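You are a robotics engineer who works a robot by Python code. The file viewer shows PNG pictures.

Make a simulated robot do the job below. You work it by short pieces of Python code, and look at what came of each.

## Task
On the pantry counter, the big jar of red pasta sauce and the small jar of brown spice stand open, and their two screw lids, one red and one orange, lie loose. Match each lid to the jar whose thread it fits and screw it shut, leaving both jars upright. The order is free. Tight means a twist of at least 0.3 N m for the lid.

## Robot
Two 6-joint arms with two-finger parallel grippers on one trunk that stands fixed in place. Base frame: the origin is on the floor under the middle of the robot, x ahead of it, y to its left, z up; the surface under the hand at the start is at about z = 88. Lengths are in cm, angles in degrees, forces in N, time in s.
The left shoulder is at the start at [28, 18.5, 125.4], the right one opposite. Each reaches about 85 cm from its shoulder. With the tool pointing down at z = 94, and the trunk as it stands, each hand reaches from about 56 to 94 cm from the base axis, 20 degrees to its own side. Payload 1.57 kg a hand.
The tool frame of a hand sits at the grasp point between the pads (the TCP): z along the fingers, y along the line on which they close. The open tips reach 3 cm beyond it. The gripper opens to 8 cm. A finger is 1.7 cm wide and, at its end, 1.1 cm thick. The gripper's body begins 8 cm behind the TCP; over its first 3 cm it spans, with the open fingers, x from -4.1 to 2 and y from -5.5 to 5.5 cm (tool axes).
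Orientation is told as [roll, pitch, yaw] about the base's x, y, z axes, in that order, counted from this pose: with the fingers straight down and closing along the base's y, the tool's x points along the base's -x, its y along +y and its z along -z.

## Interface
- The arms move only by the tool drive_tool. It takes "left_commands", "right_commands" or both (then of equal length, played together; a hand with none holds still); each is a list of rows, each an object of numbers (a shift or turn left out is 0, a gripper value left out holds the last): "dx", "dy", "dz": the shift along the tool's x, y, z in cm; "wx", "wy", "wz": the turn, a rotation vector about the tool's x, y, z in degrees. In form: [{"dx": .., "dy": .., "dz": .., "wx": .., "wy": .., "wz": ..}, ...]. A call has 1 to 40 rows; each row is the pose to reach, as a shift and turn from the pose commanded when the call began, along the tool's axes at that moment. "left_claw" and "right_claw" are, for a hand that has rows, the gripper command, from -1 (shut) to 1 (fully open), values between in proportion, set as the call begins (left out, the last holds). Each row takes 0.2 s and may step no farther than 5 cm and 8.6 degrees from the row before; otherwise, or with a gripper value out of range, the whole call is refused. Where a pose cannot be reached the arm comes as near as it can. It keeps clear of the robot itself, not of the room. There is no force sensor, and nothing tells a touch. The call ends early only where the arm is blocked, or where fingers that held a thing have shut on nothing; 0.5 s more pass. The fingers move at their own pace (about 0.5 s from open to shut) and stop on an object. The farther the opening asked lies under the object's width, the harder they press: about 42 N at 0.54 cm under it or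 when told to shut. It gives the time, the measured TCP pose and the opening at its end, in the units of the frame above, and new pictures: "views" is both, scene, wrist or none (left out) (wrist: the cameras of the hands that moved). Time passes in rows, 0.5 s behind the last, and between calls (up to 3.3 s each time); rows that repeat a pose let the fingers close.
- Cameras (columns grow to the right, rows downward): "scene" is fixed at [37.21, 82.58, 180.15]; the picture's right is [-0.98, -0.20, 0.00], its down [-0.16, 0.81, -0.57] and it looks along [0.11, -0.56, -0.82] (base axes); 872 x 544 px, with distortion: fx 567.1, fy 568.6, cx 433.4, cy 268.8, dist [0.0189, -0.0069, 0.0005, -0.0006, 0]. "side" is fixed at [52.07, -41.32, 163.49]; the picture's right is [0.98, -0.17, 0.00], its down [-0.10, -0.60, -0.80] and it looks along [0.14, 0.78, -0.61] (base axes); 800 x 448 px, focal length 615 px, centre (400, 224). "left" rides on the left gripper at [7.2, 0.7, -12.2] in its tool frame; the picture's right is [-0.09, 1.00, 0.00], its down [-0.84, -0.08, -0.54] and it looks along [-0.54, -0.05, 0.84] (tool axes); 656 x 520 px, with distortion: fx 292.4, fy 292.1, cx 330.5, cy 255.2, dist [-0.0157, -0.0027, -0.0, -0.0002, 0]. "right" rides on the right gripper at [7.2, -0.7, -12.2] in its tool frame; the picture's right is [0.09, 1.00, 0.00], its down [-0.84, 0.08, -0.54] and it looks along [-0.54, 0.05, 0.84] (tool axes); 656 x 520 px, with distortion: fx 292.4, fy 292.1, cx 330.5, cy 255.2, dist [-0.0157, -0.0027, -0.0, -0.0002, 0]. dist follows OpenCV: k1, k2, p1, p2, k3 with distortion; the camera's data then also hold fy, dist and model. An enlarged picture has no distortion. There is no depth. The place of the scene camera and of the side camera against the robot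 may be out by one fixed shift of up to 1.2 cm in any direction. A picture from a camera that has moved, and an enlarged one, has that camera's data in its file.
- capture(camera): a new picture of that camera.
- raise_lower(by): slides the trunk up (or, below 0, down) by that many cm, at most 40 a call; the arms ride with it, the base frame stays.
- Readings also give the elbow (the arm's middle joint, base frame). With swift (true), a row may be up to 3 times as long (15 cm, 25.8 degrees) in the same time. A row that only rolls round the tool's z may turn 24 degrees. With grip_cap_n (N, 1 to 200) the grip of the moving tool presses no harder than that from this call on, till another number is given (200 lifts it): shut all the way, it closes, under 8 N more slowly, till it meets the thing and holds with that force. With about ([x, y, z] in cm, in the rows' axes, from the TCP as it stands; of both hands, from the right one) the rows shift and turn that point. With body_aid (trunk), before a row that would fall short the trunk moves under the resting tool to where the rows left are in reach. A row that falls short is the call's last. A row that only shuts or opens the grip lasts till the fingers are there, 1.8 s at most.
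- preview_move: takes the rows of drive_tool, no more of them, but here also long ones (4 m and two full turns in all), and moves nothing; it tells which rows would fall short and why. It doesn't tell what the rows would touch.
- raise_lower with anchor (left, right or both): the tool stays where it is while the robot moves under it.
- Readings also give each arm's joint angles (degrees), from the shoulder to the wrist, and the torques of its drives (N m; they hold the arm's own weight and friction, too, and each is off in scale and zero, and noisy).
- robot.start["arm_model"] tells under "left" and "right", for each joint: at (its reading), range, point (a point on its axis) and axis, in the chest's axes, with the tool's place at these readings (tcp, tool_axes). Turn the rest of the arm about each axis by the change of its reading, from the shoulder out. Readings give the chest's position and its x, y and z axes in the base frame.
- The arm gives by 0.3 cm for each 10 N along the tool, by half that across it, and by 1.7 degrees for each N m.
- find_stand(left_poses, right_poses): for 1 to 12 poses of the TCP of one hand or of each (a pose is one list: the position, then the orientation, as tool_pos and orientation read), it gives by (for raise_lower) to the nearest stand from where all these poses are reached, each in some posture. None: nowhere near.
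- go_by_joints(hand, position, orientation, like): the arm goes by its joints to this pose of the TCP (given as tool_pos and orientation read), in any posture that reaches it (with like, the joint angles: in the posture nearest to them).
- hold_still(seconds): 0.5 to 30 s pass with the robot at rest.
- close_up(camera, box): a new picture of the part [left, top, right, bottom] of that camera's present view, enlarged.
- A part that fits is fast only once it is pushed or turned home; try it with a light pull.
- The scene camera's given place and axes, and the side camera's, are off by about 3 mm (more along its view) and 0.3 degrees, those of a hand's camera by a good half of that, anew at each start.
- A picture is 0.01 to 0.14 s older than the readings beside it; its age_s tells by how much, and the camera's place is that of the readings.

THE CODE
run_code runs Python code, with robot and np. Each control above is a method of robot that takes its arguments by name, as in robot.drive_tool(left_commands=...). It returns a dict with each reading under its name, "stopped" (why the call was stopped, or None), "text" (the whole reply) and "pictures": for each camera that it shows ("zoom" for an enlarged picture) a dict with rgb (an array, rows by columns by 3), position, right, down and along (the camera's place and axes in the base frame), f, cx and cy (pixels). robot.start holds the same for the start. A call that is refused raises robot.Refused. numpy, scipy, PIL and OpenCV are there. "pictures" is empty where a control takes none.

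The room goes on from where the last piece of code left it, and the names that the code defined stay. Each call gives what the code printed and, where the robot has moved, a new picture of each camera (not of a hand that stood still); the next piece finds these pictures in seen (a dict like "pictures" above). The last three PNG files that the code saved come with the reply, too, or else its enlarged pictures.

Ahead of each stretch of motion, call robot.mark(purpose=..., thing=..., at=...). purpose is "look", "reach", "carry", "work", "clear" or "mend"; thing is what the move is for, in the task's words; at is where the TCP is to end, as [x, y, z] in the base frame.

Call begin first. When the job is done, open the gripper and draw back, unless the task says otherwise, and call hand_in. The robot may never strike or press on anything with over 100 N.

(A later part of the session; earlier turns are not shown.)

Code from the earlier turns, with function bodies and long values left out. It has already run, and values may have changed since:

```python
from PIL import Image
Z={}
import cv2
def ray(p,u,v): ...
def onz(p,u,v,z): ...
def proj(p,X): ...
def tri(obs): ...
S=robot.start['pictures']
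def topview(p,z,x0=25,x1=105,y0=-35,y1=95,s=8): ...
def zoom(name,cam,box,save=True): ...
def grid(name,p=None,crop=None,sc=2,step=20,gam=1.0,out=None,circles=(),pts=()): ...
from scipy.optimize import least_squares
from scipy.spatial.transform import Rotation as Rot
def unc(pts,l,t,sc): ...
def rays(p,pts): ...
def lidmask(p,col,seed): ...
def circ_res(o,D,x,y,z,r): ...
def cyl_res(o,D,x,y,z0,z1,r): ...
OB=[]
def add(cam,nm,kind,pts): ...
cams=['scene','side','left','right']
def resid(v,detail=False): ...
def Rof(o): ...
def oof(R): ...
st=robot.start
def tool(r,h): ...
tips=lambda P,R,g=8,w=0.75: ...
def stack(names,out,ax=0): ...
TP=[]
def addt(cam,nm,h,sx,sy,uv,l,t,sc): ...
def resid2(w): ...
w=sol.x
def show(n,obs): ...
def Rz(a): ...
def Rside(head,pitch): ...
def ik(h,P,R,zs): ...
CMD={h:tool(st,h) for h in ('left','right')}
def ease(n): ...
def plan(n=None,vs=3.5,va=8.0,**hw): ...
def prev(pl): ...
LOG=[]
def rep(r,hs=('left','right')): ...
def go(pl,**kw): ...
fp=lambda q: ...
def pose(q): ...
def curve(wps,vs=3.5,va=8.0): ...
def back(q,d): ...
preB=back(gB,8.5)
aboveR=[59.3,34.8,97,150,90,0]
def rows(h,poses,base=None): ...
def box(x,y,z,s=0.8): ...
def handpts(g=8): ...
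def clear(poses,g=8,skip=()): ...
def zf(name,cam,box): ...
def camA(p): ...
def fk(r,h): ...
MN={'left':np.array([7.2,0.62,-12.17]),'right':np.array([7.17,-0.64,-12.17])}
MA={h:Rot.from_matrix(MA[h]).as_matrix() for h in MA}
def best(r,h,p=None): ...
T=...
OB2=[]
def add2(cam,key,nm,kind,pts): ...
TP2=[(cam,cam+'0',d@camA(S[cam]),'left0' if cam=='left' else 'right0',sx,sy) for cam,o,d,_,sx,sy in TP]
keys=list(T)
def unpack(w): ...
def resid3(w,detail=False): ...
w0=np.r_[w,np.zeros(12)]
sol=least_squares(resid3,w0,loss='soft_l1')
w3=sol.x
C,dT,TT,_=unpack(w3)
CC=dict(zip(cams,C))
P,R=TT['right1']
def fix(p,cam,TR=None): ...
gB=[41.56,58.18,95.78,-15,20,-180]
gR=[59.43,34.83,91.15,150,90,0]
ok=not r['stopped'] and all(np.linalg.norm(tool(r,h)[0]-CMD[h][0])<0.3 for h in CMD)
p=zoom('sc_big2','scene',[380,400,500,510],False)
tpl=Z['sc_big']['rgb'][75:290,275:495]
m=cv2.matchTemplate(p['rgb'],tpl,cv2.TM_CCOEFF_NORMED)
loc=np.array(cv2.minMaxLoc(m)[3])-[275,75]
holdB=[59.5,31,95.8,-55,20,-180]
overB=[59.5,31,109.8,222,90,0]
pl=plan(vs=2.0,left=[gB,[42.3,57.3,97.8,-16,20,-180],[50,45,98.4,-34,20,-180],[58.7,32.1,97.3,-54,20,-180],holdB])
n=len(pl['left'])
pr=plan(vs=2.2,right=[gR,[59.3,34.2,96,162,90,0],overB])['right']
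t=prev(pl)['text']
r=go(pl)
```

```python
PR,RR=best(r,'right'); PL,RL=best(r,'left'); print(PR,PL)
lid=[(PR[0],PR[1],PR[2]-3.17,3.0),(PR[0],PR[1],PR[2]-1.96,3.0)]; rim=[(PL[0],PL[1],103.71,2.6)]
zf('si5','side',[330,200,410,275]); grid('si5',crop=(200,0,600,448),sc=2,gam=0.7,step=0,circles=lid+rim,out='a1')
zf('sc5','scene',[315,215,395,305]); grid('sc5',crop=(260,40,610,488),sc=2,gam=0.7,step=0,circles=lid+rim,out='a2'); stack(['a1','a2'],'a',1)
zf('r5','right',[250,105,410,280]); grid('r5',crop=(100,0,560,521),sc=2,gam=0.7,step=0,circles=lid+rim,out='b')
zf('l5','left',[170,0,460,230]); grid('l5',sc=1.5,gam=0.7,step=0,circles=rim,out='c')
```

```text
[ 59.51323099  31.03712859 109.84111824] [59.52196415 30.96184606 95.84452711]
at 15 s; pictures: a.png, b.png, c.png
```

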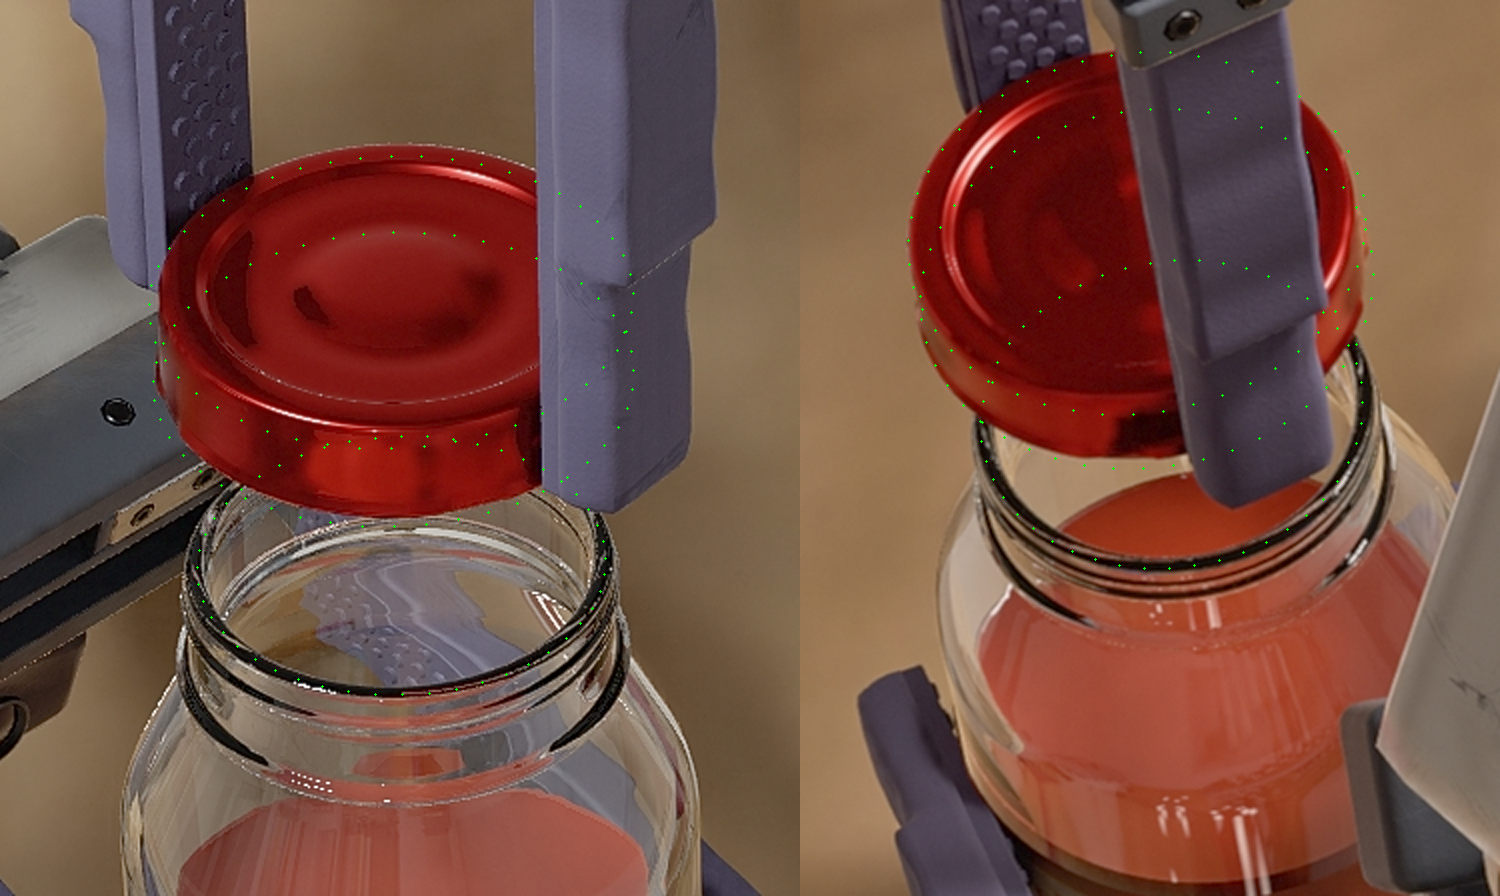

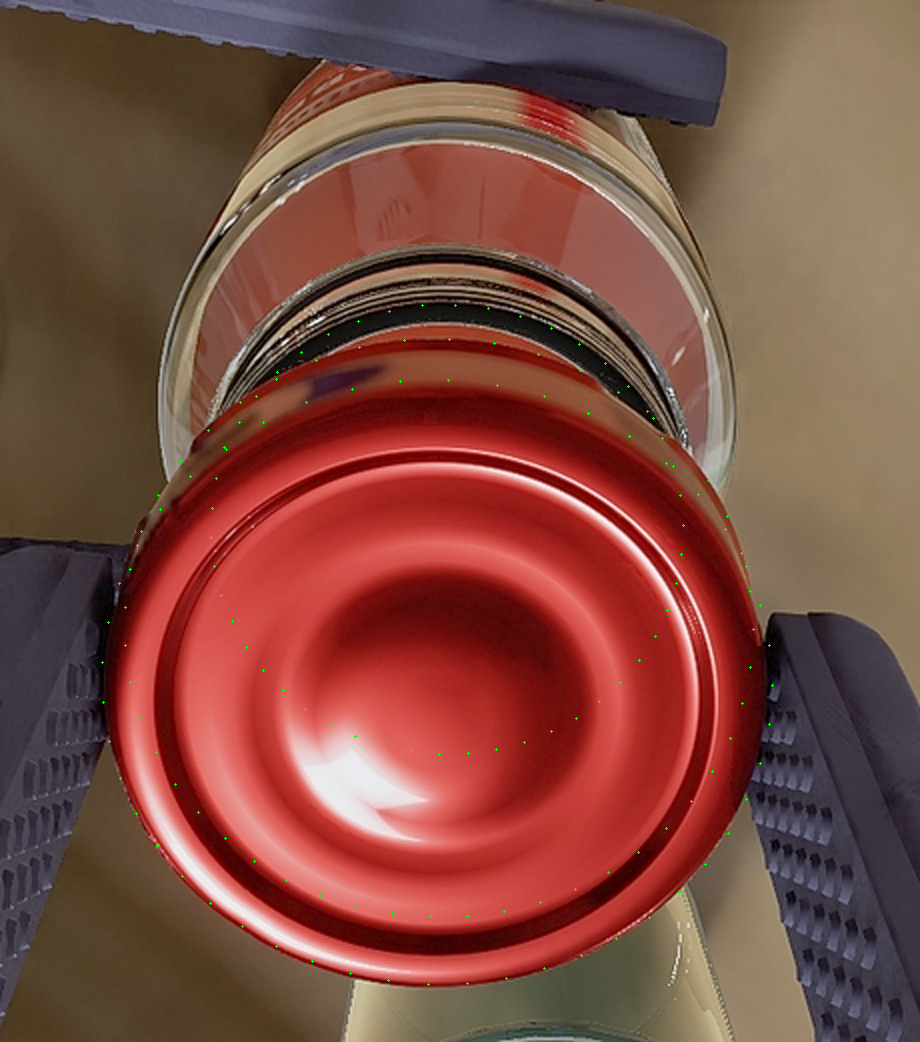

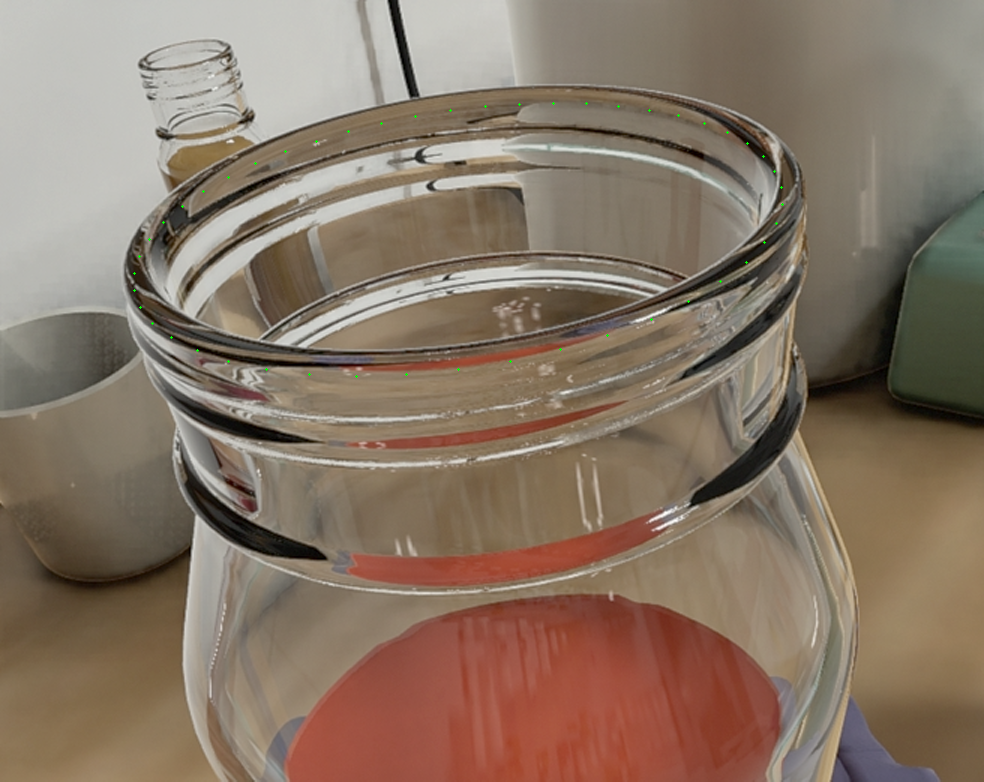

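```python
onB=[59.5,30.96,106.15,222,90,0]
pl=plan(vs=0.8,right=[overB,onB])
robot.mark(purpose='carry',thing='red lid',at=onB[:3])
r=go(pl)
def lookB():
    PR,RR=best(r,'right'); print('best right',PR.round(2),(PR-CMD['right'][0]).round(2))
    zf('si5','side',[330,200,410,275]); grid('si5',crop=(200,100,600,448),sc=1.5,gam=0.7,step=0,out='a1')
    zf('l5','left',[150,0,480,230]); grid('l5',sc=1,gam=0.7,step=0,out='a2'); stack(['a1','a2'],'a',1)
lookB()
```

```text
t 16.9 stopped None chest z 116.31
left [59.46 30.98 95.87] [0.0, 70.2, 125.1] gap 7.33 | err [-0.04 -0.02  0.07] [-0.16 -0.11  0.1 ] 
   j [57.2, 55.4, 0.0, 119.0, 66.3, 72.4, 5.5] tq [-0.93, -13.97, -0.23, -0.51, -0.05, 1.51, 0.05]
right [ 59.5   31.03 106.14] [0.4, 0.2, -138.0] gap 5.96 | err [ 0.    0.07 -0.01] [-0.16 -0.42 -0.  ] 
   j [-57.6, 56.5, 0.0, 46.1, -0.4, 77.3, -164.2] tq [-0.82, -17.78, -0.62, -6.54, 0.46, -0.06, 0.12]
best right [ 59.49  30.97 106.13] [-0.01  0.01 -0.02]
at 17 s; pictures: scene, right, side, a.png
```

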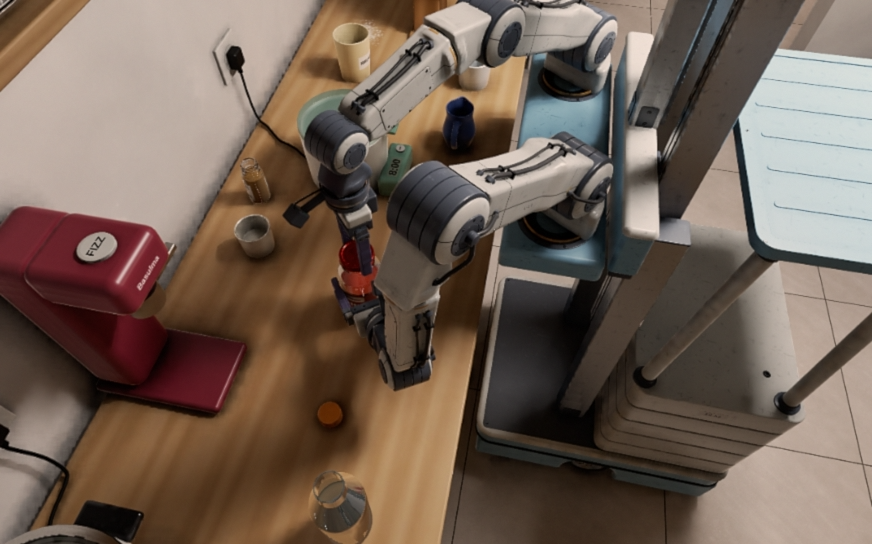

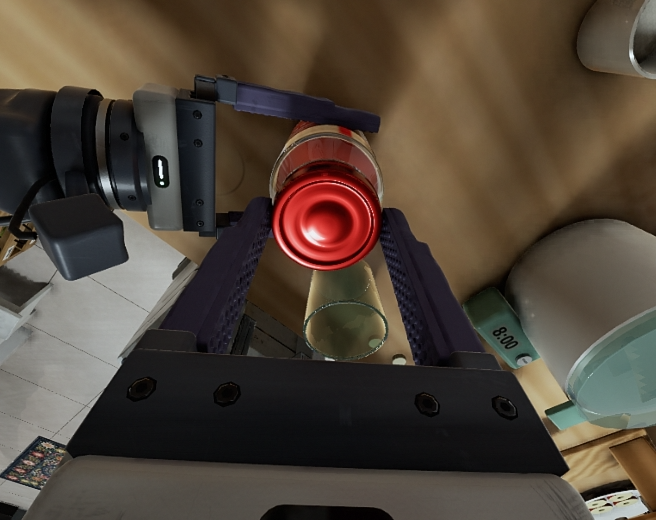

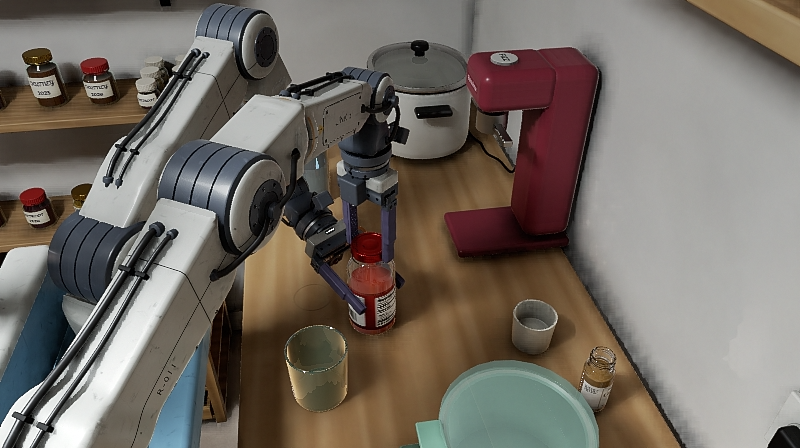

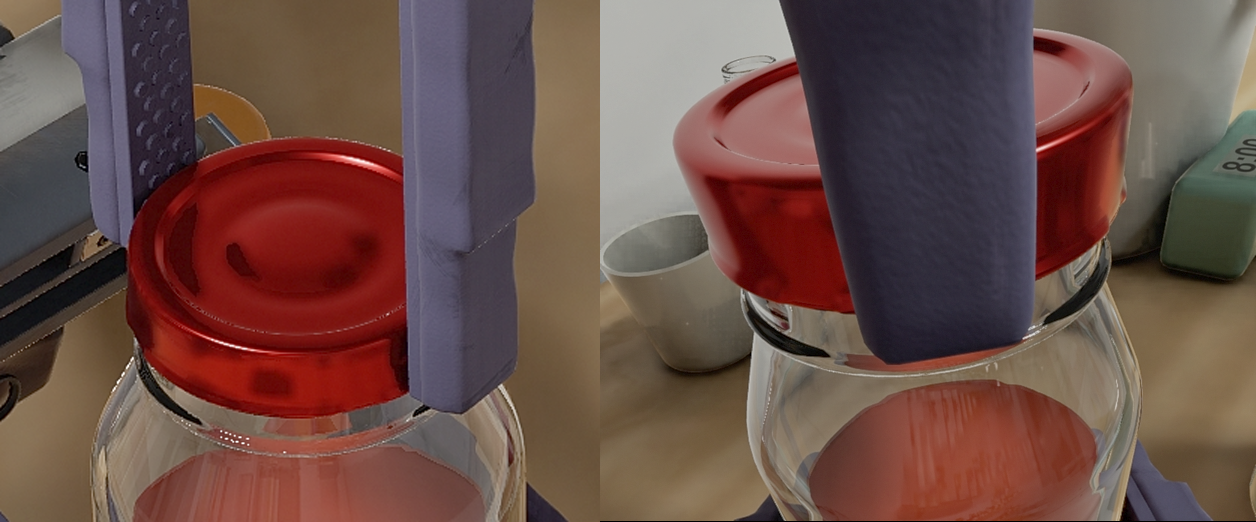

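```python
PR,RR=best(r,'right'); lid=[(PR[0],PR[1],PR[2]-3.1,3.0),(PR[0],PR[1],PR[2]-1.9,3.0)]
zf('r6','right',[250,105,410,280]); grid('r6',crop=(100,100,560,521),sc=1.5,gam=0.7,step=20,out='b2'); grid('r5',crop=(100,100,560,521),sc=1.5,gam=0.7,step=20,out='b1'); stack(['b1','b2'],'b',1)
grid('l5',sc=1.5,gam=0.7,step=0,circles=lid+[(59.55,30.97,102.2,2.8)],out='c')
grid('si5',crop=(200,100,600,448),sc=2.5,gam=0.7,step=0,circles=lid+[(59.55,30.97,102.2,2.8)],out='a')
```

```text
at 17 s; pictures: b.png, c.png, a.png
```

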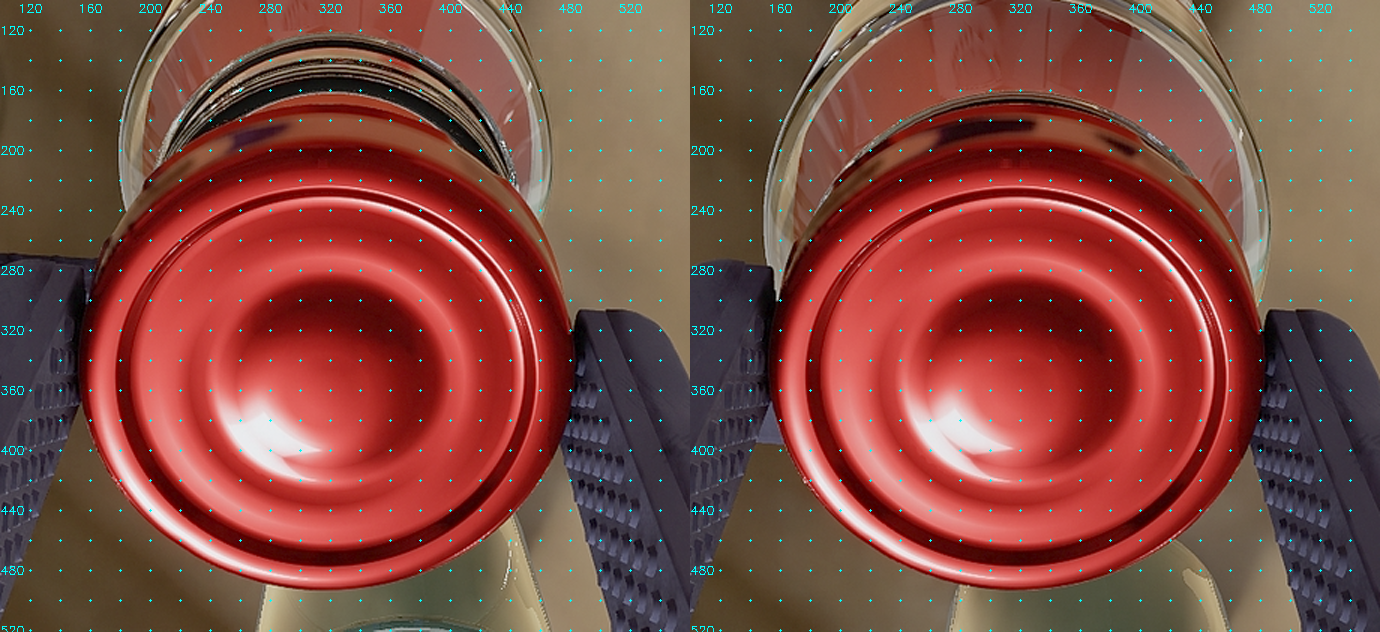

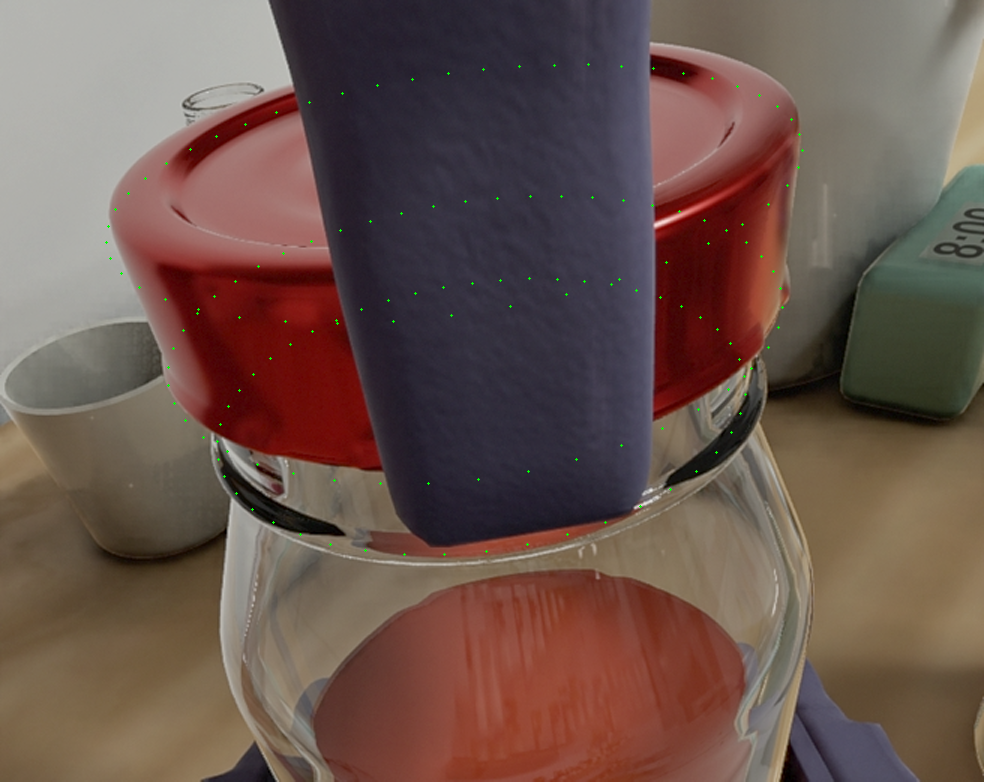

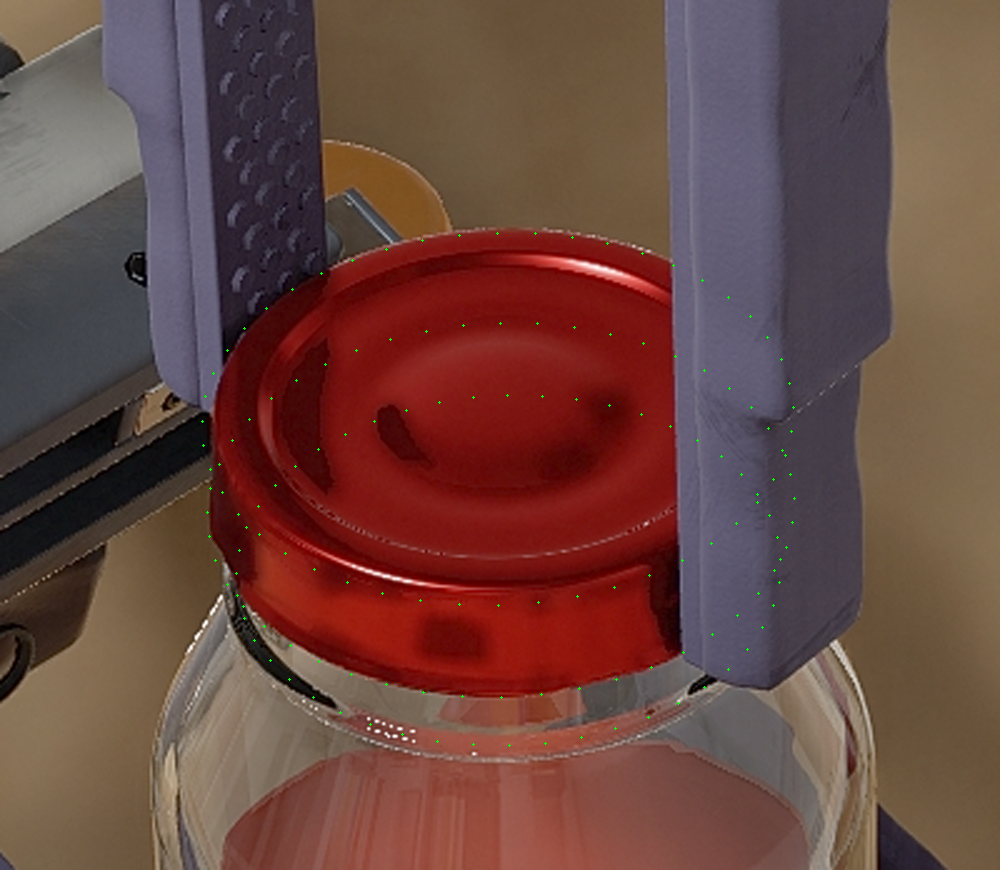

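```python
QQ={'right':list(onB),'left':list(holdB)}
def turn(h,deg,dz,va=8.4,dxy=(0,0),pre=0,**kw):
    q0=np.array(QQ[h],float); n=int(np.ceil(abs(deg)/va)); ps=[]
    for i in range(1,n+1):
        q=q0.copy(); q[3]-=deg*i/n; q[2]+=dz*i/n+pre*min(1,i/2); q[:2]+=np.array(dxy)*min(1,i/2); ps.append(pose(q))
    QQ[h]=q.tolist(); return go({h:ps},**kw)
robot.mark(purpose='work',thing='red lid',at=[59.5,30.96,105.7])
r=turn('right',150,-0.12,pre=-0.15,dxy=(0.04,-0.02),grip_cap_n=22)
lookB()
```

```text
t 20.9 stopped None chest z 116.31
left [59.46 30.97 95.88] [-0.8, 70.2, 124.1] gap 7.33 | err [-0.04 -0.03  0.08] [-0.01 -0.34 -0.15] 
   j [57.1, 55.4, 0.0, 118.8, 66.1, 72.5, 5.3] tq [-0.33, -13.77, -0.34, -1.3, 0.52, 2.15, 0.17]
right [ 59.39  31.05 105.99] [0.4, -0.2, 71.8] gap 5.96 | err [-0.15  0.11  0.11] [ 0.31  0.32 -0.2 ] 
   j [-57.3, 56.6, 0.0, 46.4, 0.5, 77.0, -14.6] tq [0.23, -16.51, -0.57, -4.55, 0.05, -0.16, 0.2]
best right [ 59.46  30.94 105.94] [-0.08  0.    0.06]
at 21 s; pictures: scene, right, side, a.png
```

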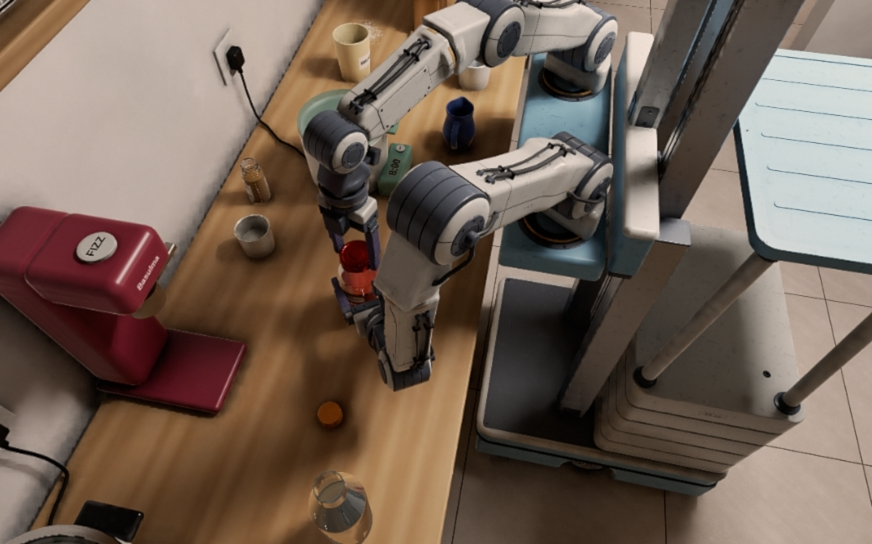

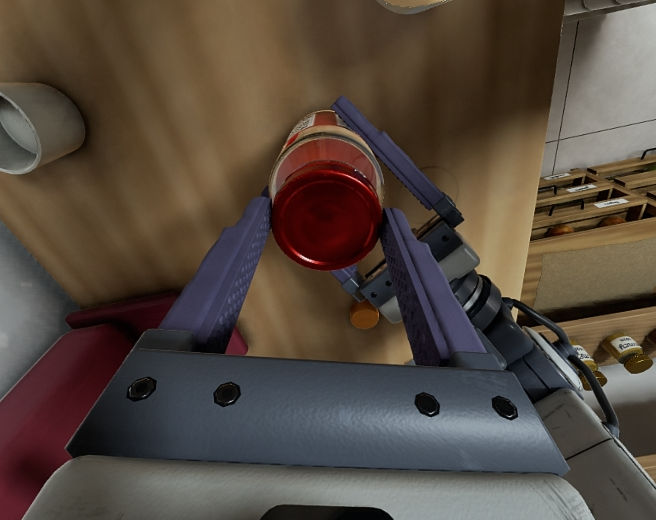

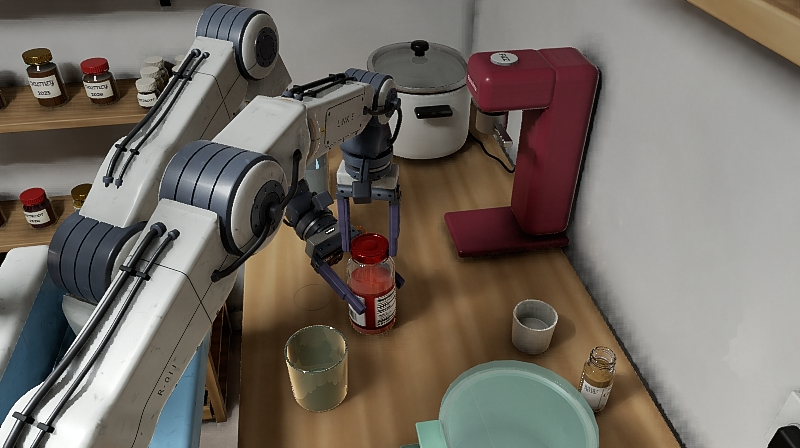

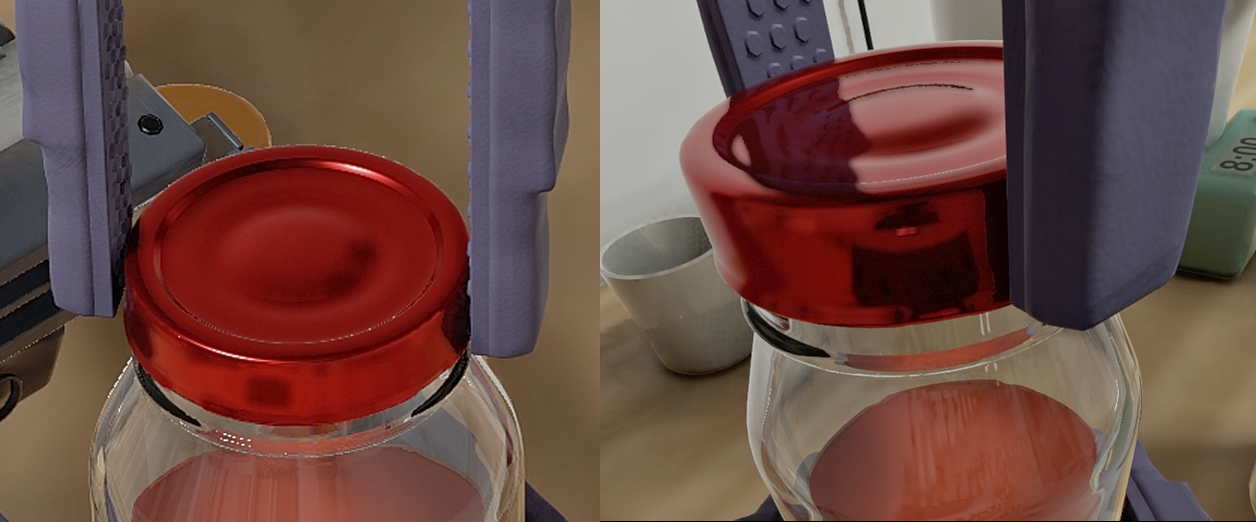

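```python
for deg in (84,33,33,30):
    r=turn('right',deg,-0.4*deg/360)
    if r['stopped'] or r['right_joint torques'][6]>0.55: break
lookB()
```

```text
t 24.3 stopped None chest z 116.31
left [59.5  30.96 95.89] [0.9, 70.4, 126.2] gap 7.33 | err [-0.   -0.04  0.09] [-0.5   0.02  0.35] 
   j [57.1, 55.5, 0.0, 118.7, 66.1, 72.7, 6.0] tq [-0.46, -13.73, 0.02, -1.28, 0.11, 1.72, -0.27]
right [ 59.63  31.01 105.94] [0.2, 0.1, -12.0] gap 5.96 | err [0.09 0.07 0.15] [ 0.22  0.06 -0.  ] 
   j [-57.4, 56.6, 0.0, 46.4, 0.1, 76.7, 69.3] tq [-0.18, -16.98, -0.55, -5.46, -0.17, 0.78, 0.13]
t 25.6 stopped None chest z 116.32
left [59.48 30.97 95.89] [1.5, 70.4, 125.5] gap 7.33 | err [-0.02 -0.03  0.09] [-0.62  0.18 -0.91] 
   j [56.8, 55.6, 0.0, 117.9, 65.0, 73.0, 6.8] tq [-0.35, -14.02, -0.28, -0.45, 0.38, 1.46, -0.2]
right [ 59.62  31.02 105.91] [0.0, -0.3, -44.0] gap 5.96 | err [0.08 0.08 0.16] [-0.21 -0.21  1.  ] 
   j [-57.6, 57.0, 0.0, 45.7, -0.3, 77.3, 101.7] tq [0.33, -16.44, -0.78, -4.63, 0.29, 0.09, 0.71]
best right [ 59.56  30.99 105.87] [0.02 0.05 0.12]
at 26 s; pictures: scene, right, side, a.png
```

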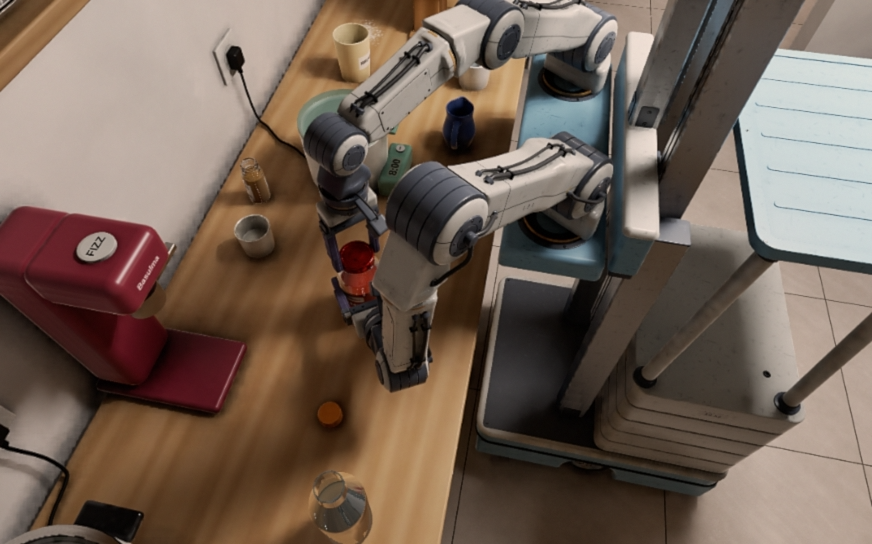

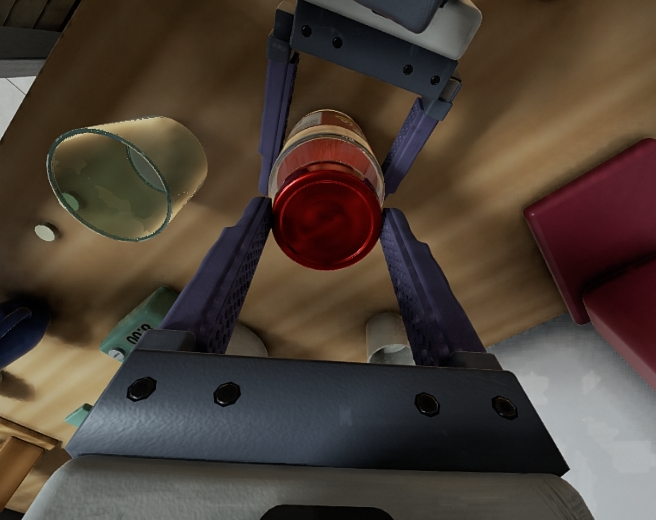

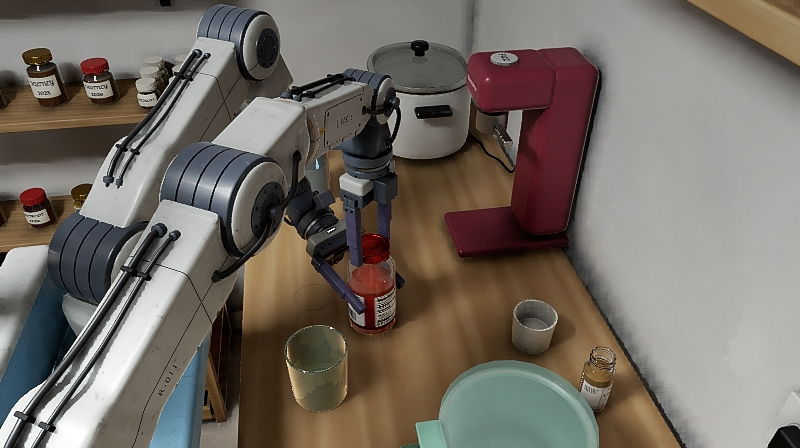

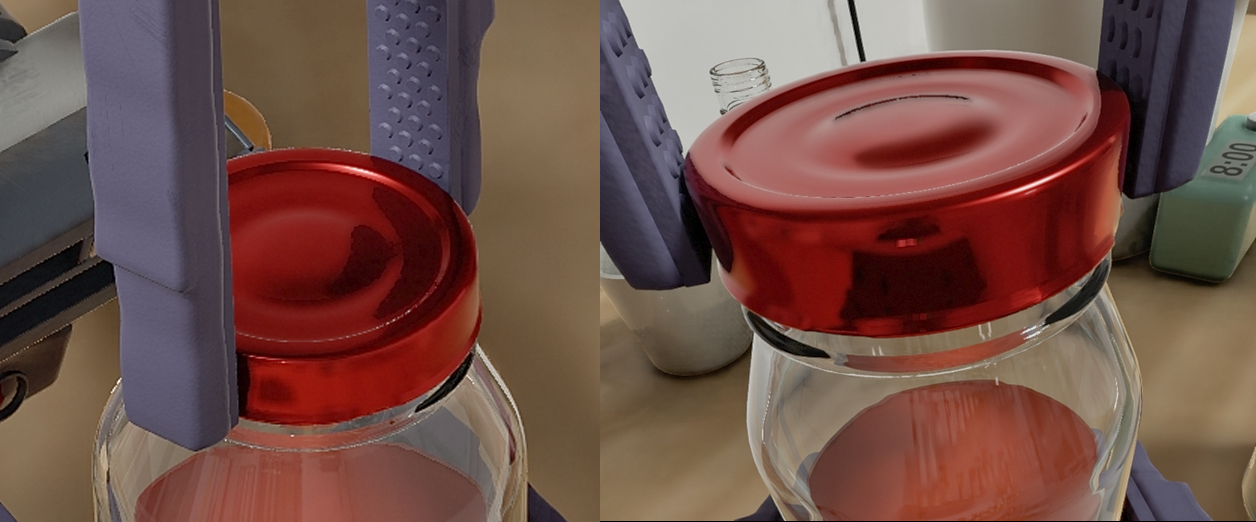

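```python
zf('r7','right',[250,105,410,280]); grid('r7',crop=(100,100,560,521),sc=1.5,gam=0.55,step=0,out='b2'); grid('r6',crop=(100,100,560,521),sc=1.5,gam=0.7,step=0,out='b1'); stack(['b1','b2'],'b',1)
p=robot.capture(camera='left')['pictures']['left']; Image.fromarray(p['rgb']).save('c.png')
```

```text
at 26 s; pictures: b.png, c.png
```

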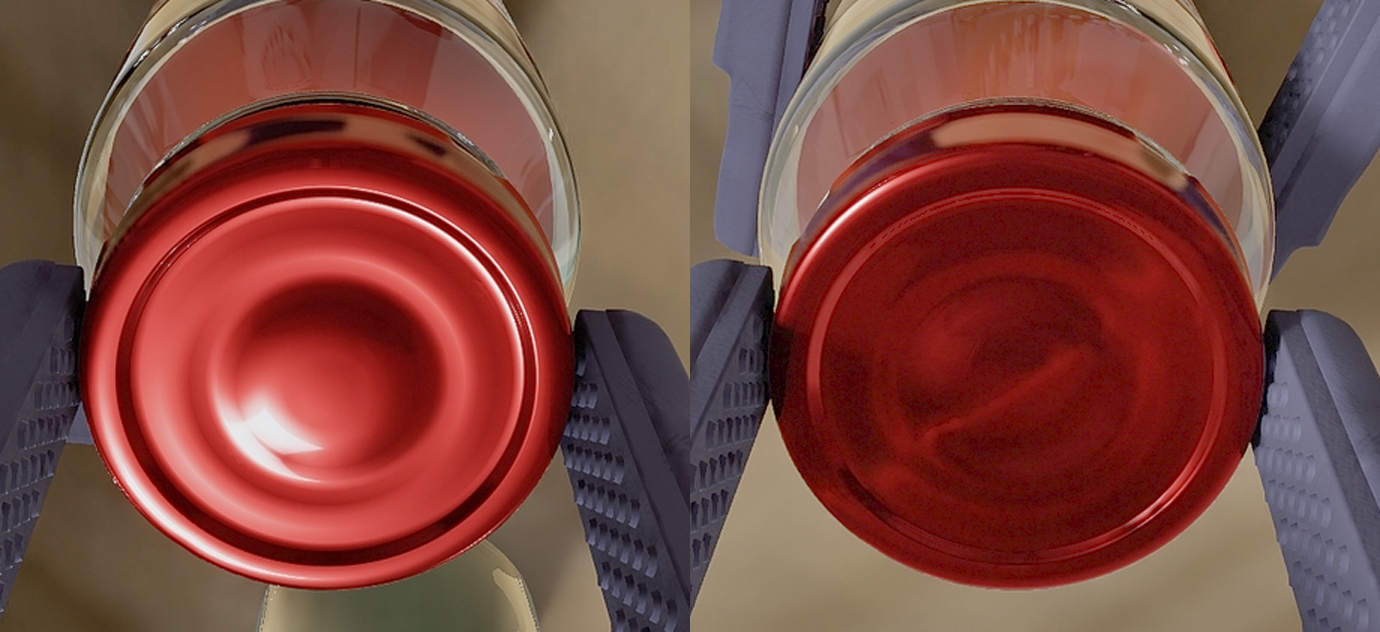

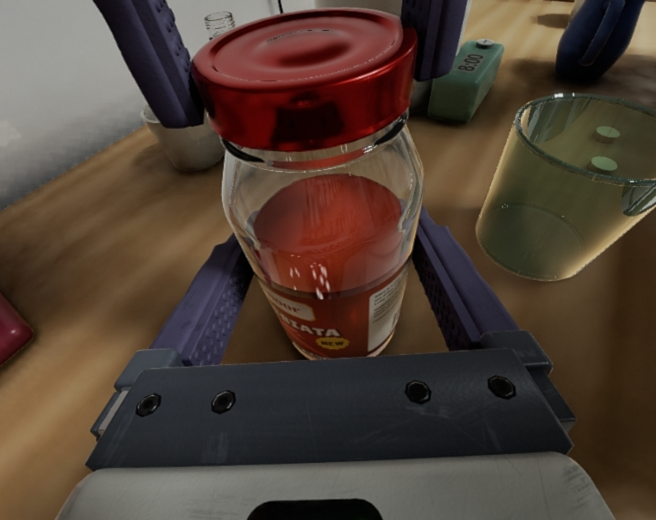

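```python
r=turn('right',6,0)
zf('l6','left',[150,0,480,230]); grid('l6',sc=1,gam=0.7,step=0,out='a1')
q=list(QQ['right']); q[2]+=0.5; QQ['right']=q
r=go({'right':[pose(q)]})
zf('l7','left',[150,0,480,230]); grid('l7',sc=1,gam=0.7,step=0,out='a2'); stack(['a1','a2'],'a',1)
```

```text
t 26.3 stopped None chest z 116.31
left [59.48 30.96 95.89] [1.5, 70.1, 125.5] gap 7.33 | err [-0.02 -0.04  0.09] [-0.38  0.36 -0.91] 
   j [56.8, 55.5, 0.0, 118.0, 65.1, 72.9, 6.8] tq [-0.14, -13.97, -0.33, -0.53, 0.48, 1.58, -0.12]
right [ 59.62  31.   105.9 ] [0.0, -0.4, -49.8] gap 5.96 | err [0.08 0.06 0.15] [-0.31 -0.25  1.2 ] 
   j [-57.6, 57.0, 0.0, 45.7, -0.4, 77.4, 107.6] tq [0.29, -16.84, -0.72, -5.48, 0.37, 0.39, 0.72]
t 27.0 stopped None chest z 116.3
left [59.58 30.93 96.09] [1.3, 70.2, 125.5] gap 7.33 | err [ 0.08 -0.07  0.29] [-0.42  0.25 -0.72] 
   j [56.9, 55.3, 0.0, 118.2, 65.2, 72.9, 6.7] tq [0.17, -12.31, -0.14, -1.71, 0.64, 0.31, -0.06]
right [ 59.51  30.99 105.97] [-0.2, -0.5, -50.1] gap 5.96 | err [-0.03  0.05 -0.28] [-0.51 -0.16  0.9 ] 
   j [-57.7, 57.2, 0.0, 45.1, -0.5, 78.0, 107.8] tq [-0.43, -22.19, -0.51, -7.92, 0.5, 0.71, 0.64]
at 27 s; pictures: scene, right, side, a.png
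```

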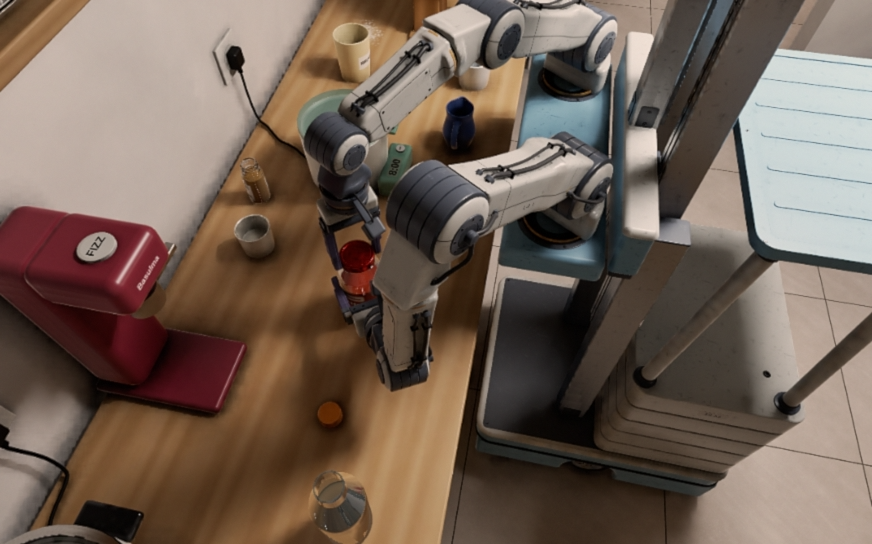

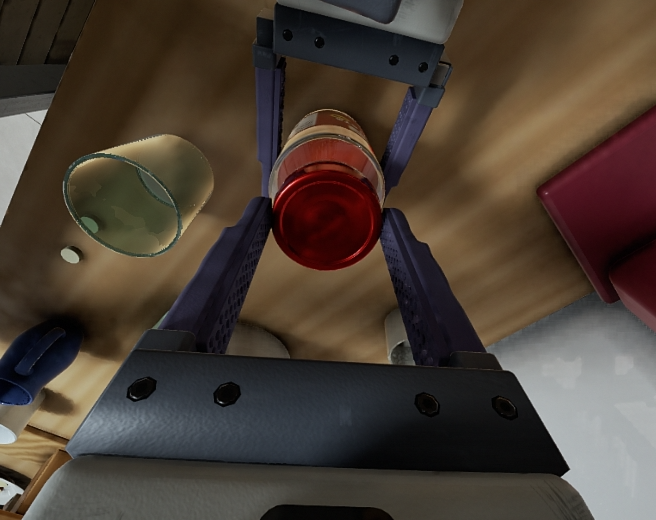

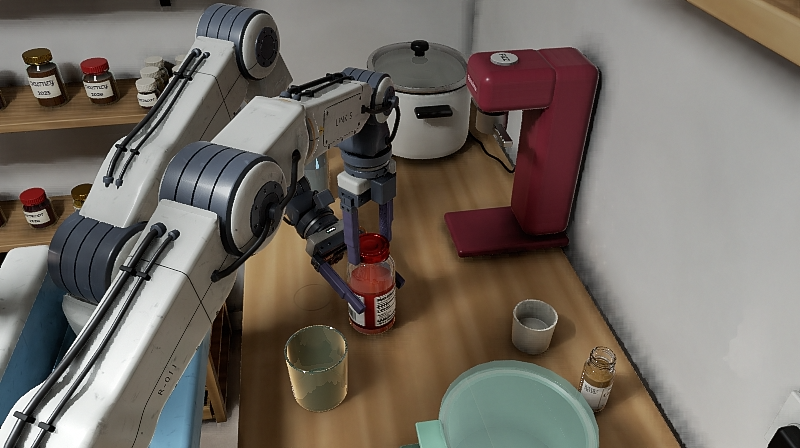

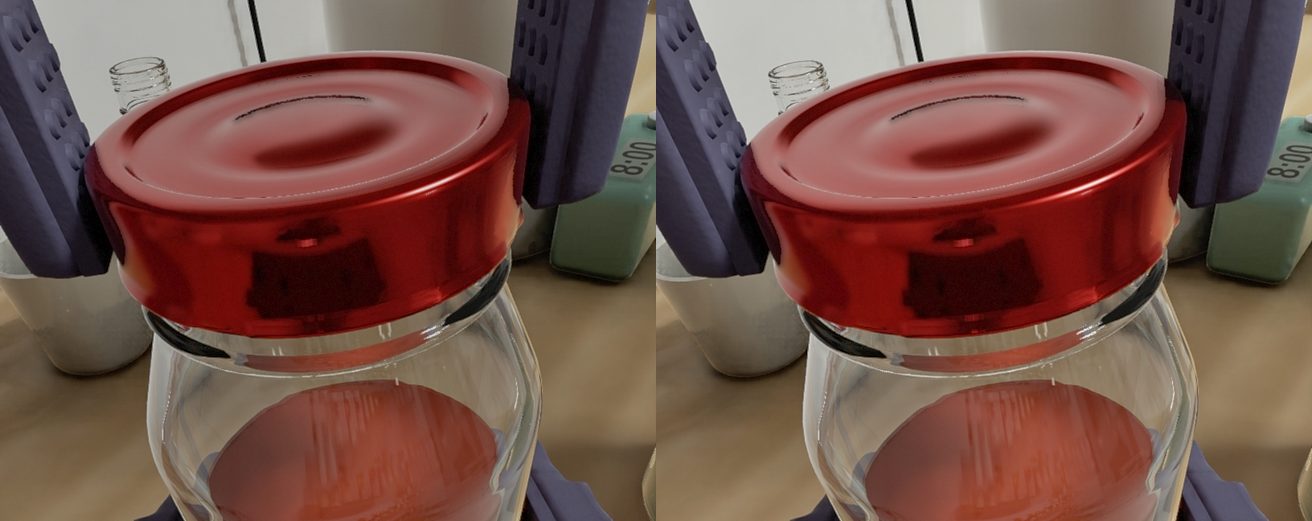

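```python
zf('r8','right',[250,105,410,280])
for n in ('r6','r7','r8'): grid(n,crop=(130,140,520,300),sc=3,gam=0.55,step=20,out='b'+n)
stack(['br6','br7','br8'],'b',0)
for n in ('l5','l6'): grid(n,crop=(80,170,560,370),sc=2.5,gam=0.5,step=20,out='b'+n)
stack(['bl5','bl6'],'c',0)
```

```text
at 27 s; pictures: b.png, c.png
```

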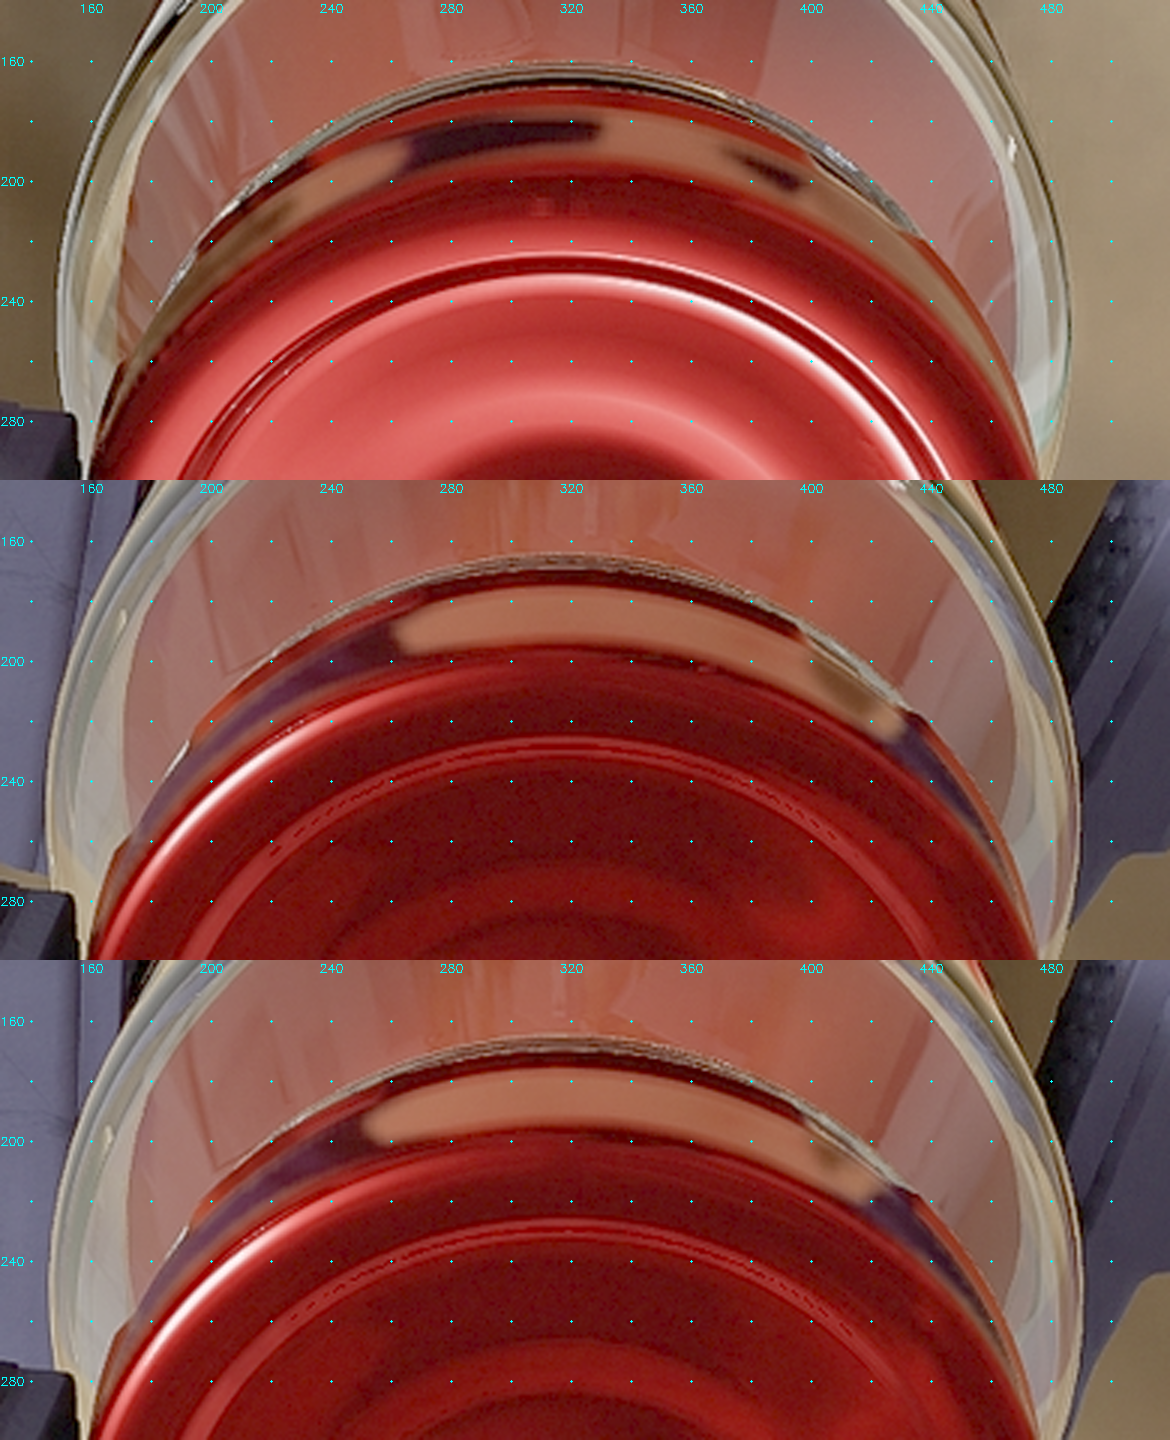

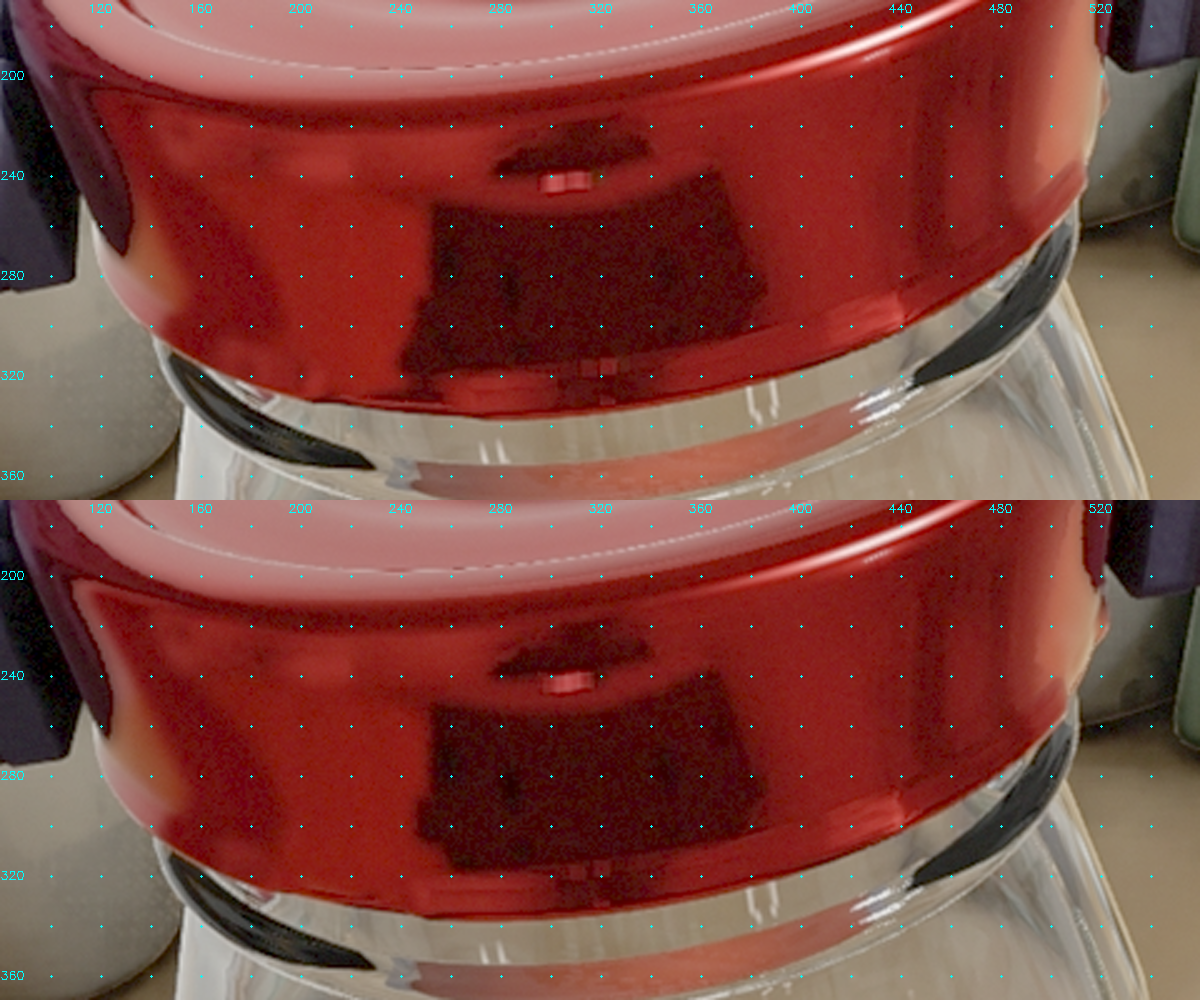

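```python
r=turn('right',12,0,pre=-0.4,va=6)
zf('r9','right',[250,105,410,280])
for n in ('r8','r9'): grid(n,crop=(130,140,520,300),sc=3,gam=0.55,step=20,out='b'+n)
stack(['br8','br9'],'b',0)
```

```text
t 27.9 stopped None chest z 116.32
left [59.54 31.05 95.9 ] [-0.1, 69.9, 123.4] gap 7.33 | err [0.04 0.05 0.1 ] [ 0.1   0.03 -1.51] 
   j [56.6, 55.4, 0.0, 117.8, 64.8, 72.7, 6.5] tq [0.54, -13.9, -0.27, -1.06, 0.91, 1.26, 0.37]
right [ 59.49  31.   105.92] [-0.5, -0.5, -61.4] gap 5.93 | err [-0.05  0.06  0.07] [-0.68  0.21  1.6 ] 
   j [-57.6, 57.8, 0.0, 44.0, -0.2, 78.9, 119.0] tq [1.66, -19.16, -0.71, -5.35, 0.04, 0.31, 1.1]
at 28 s; pictures: scene, right, side, b.png
```

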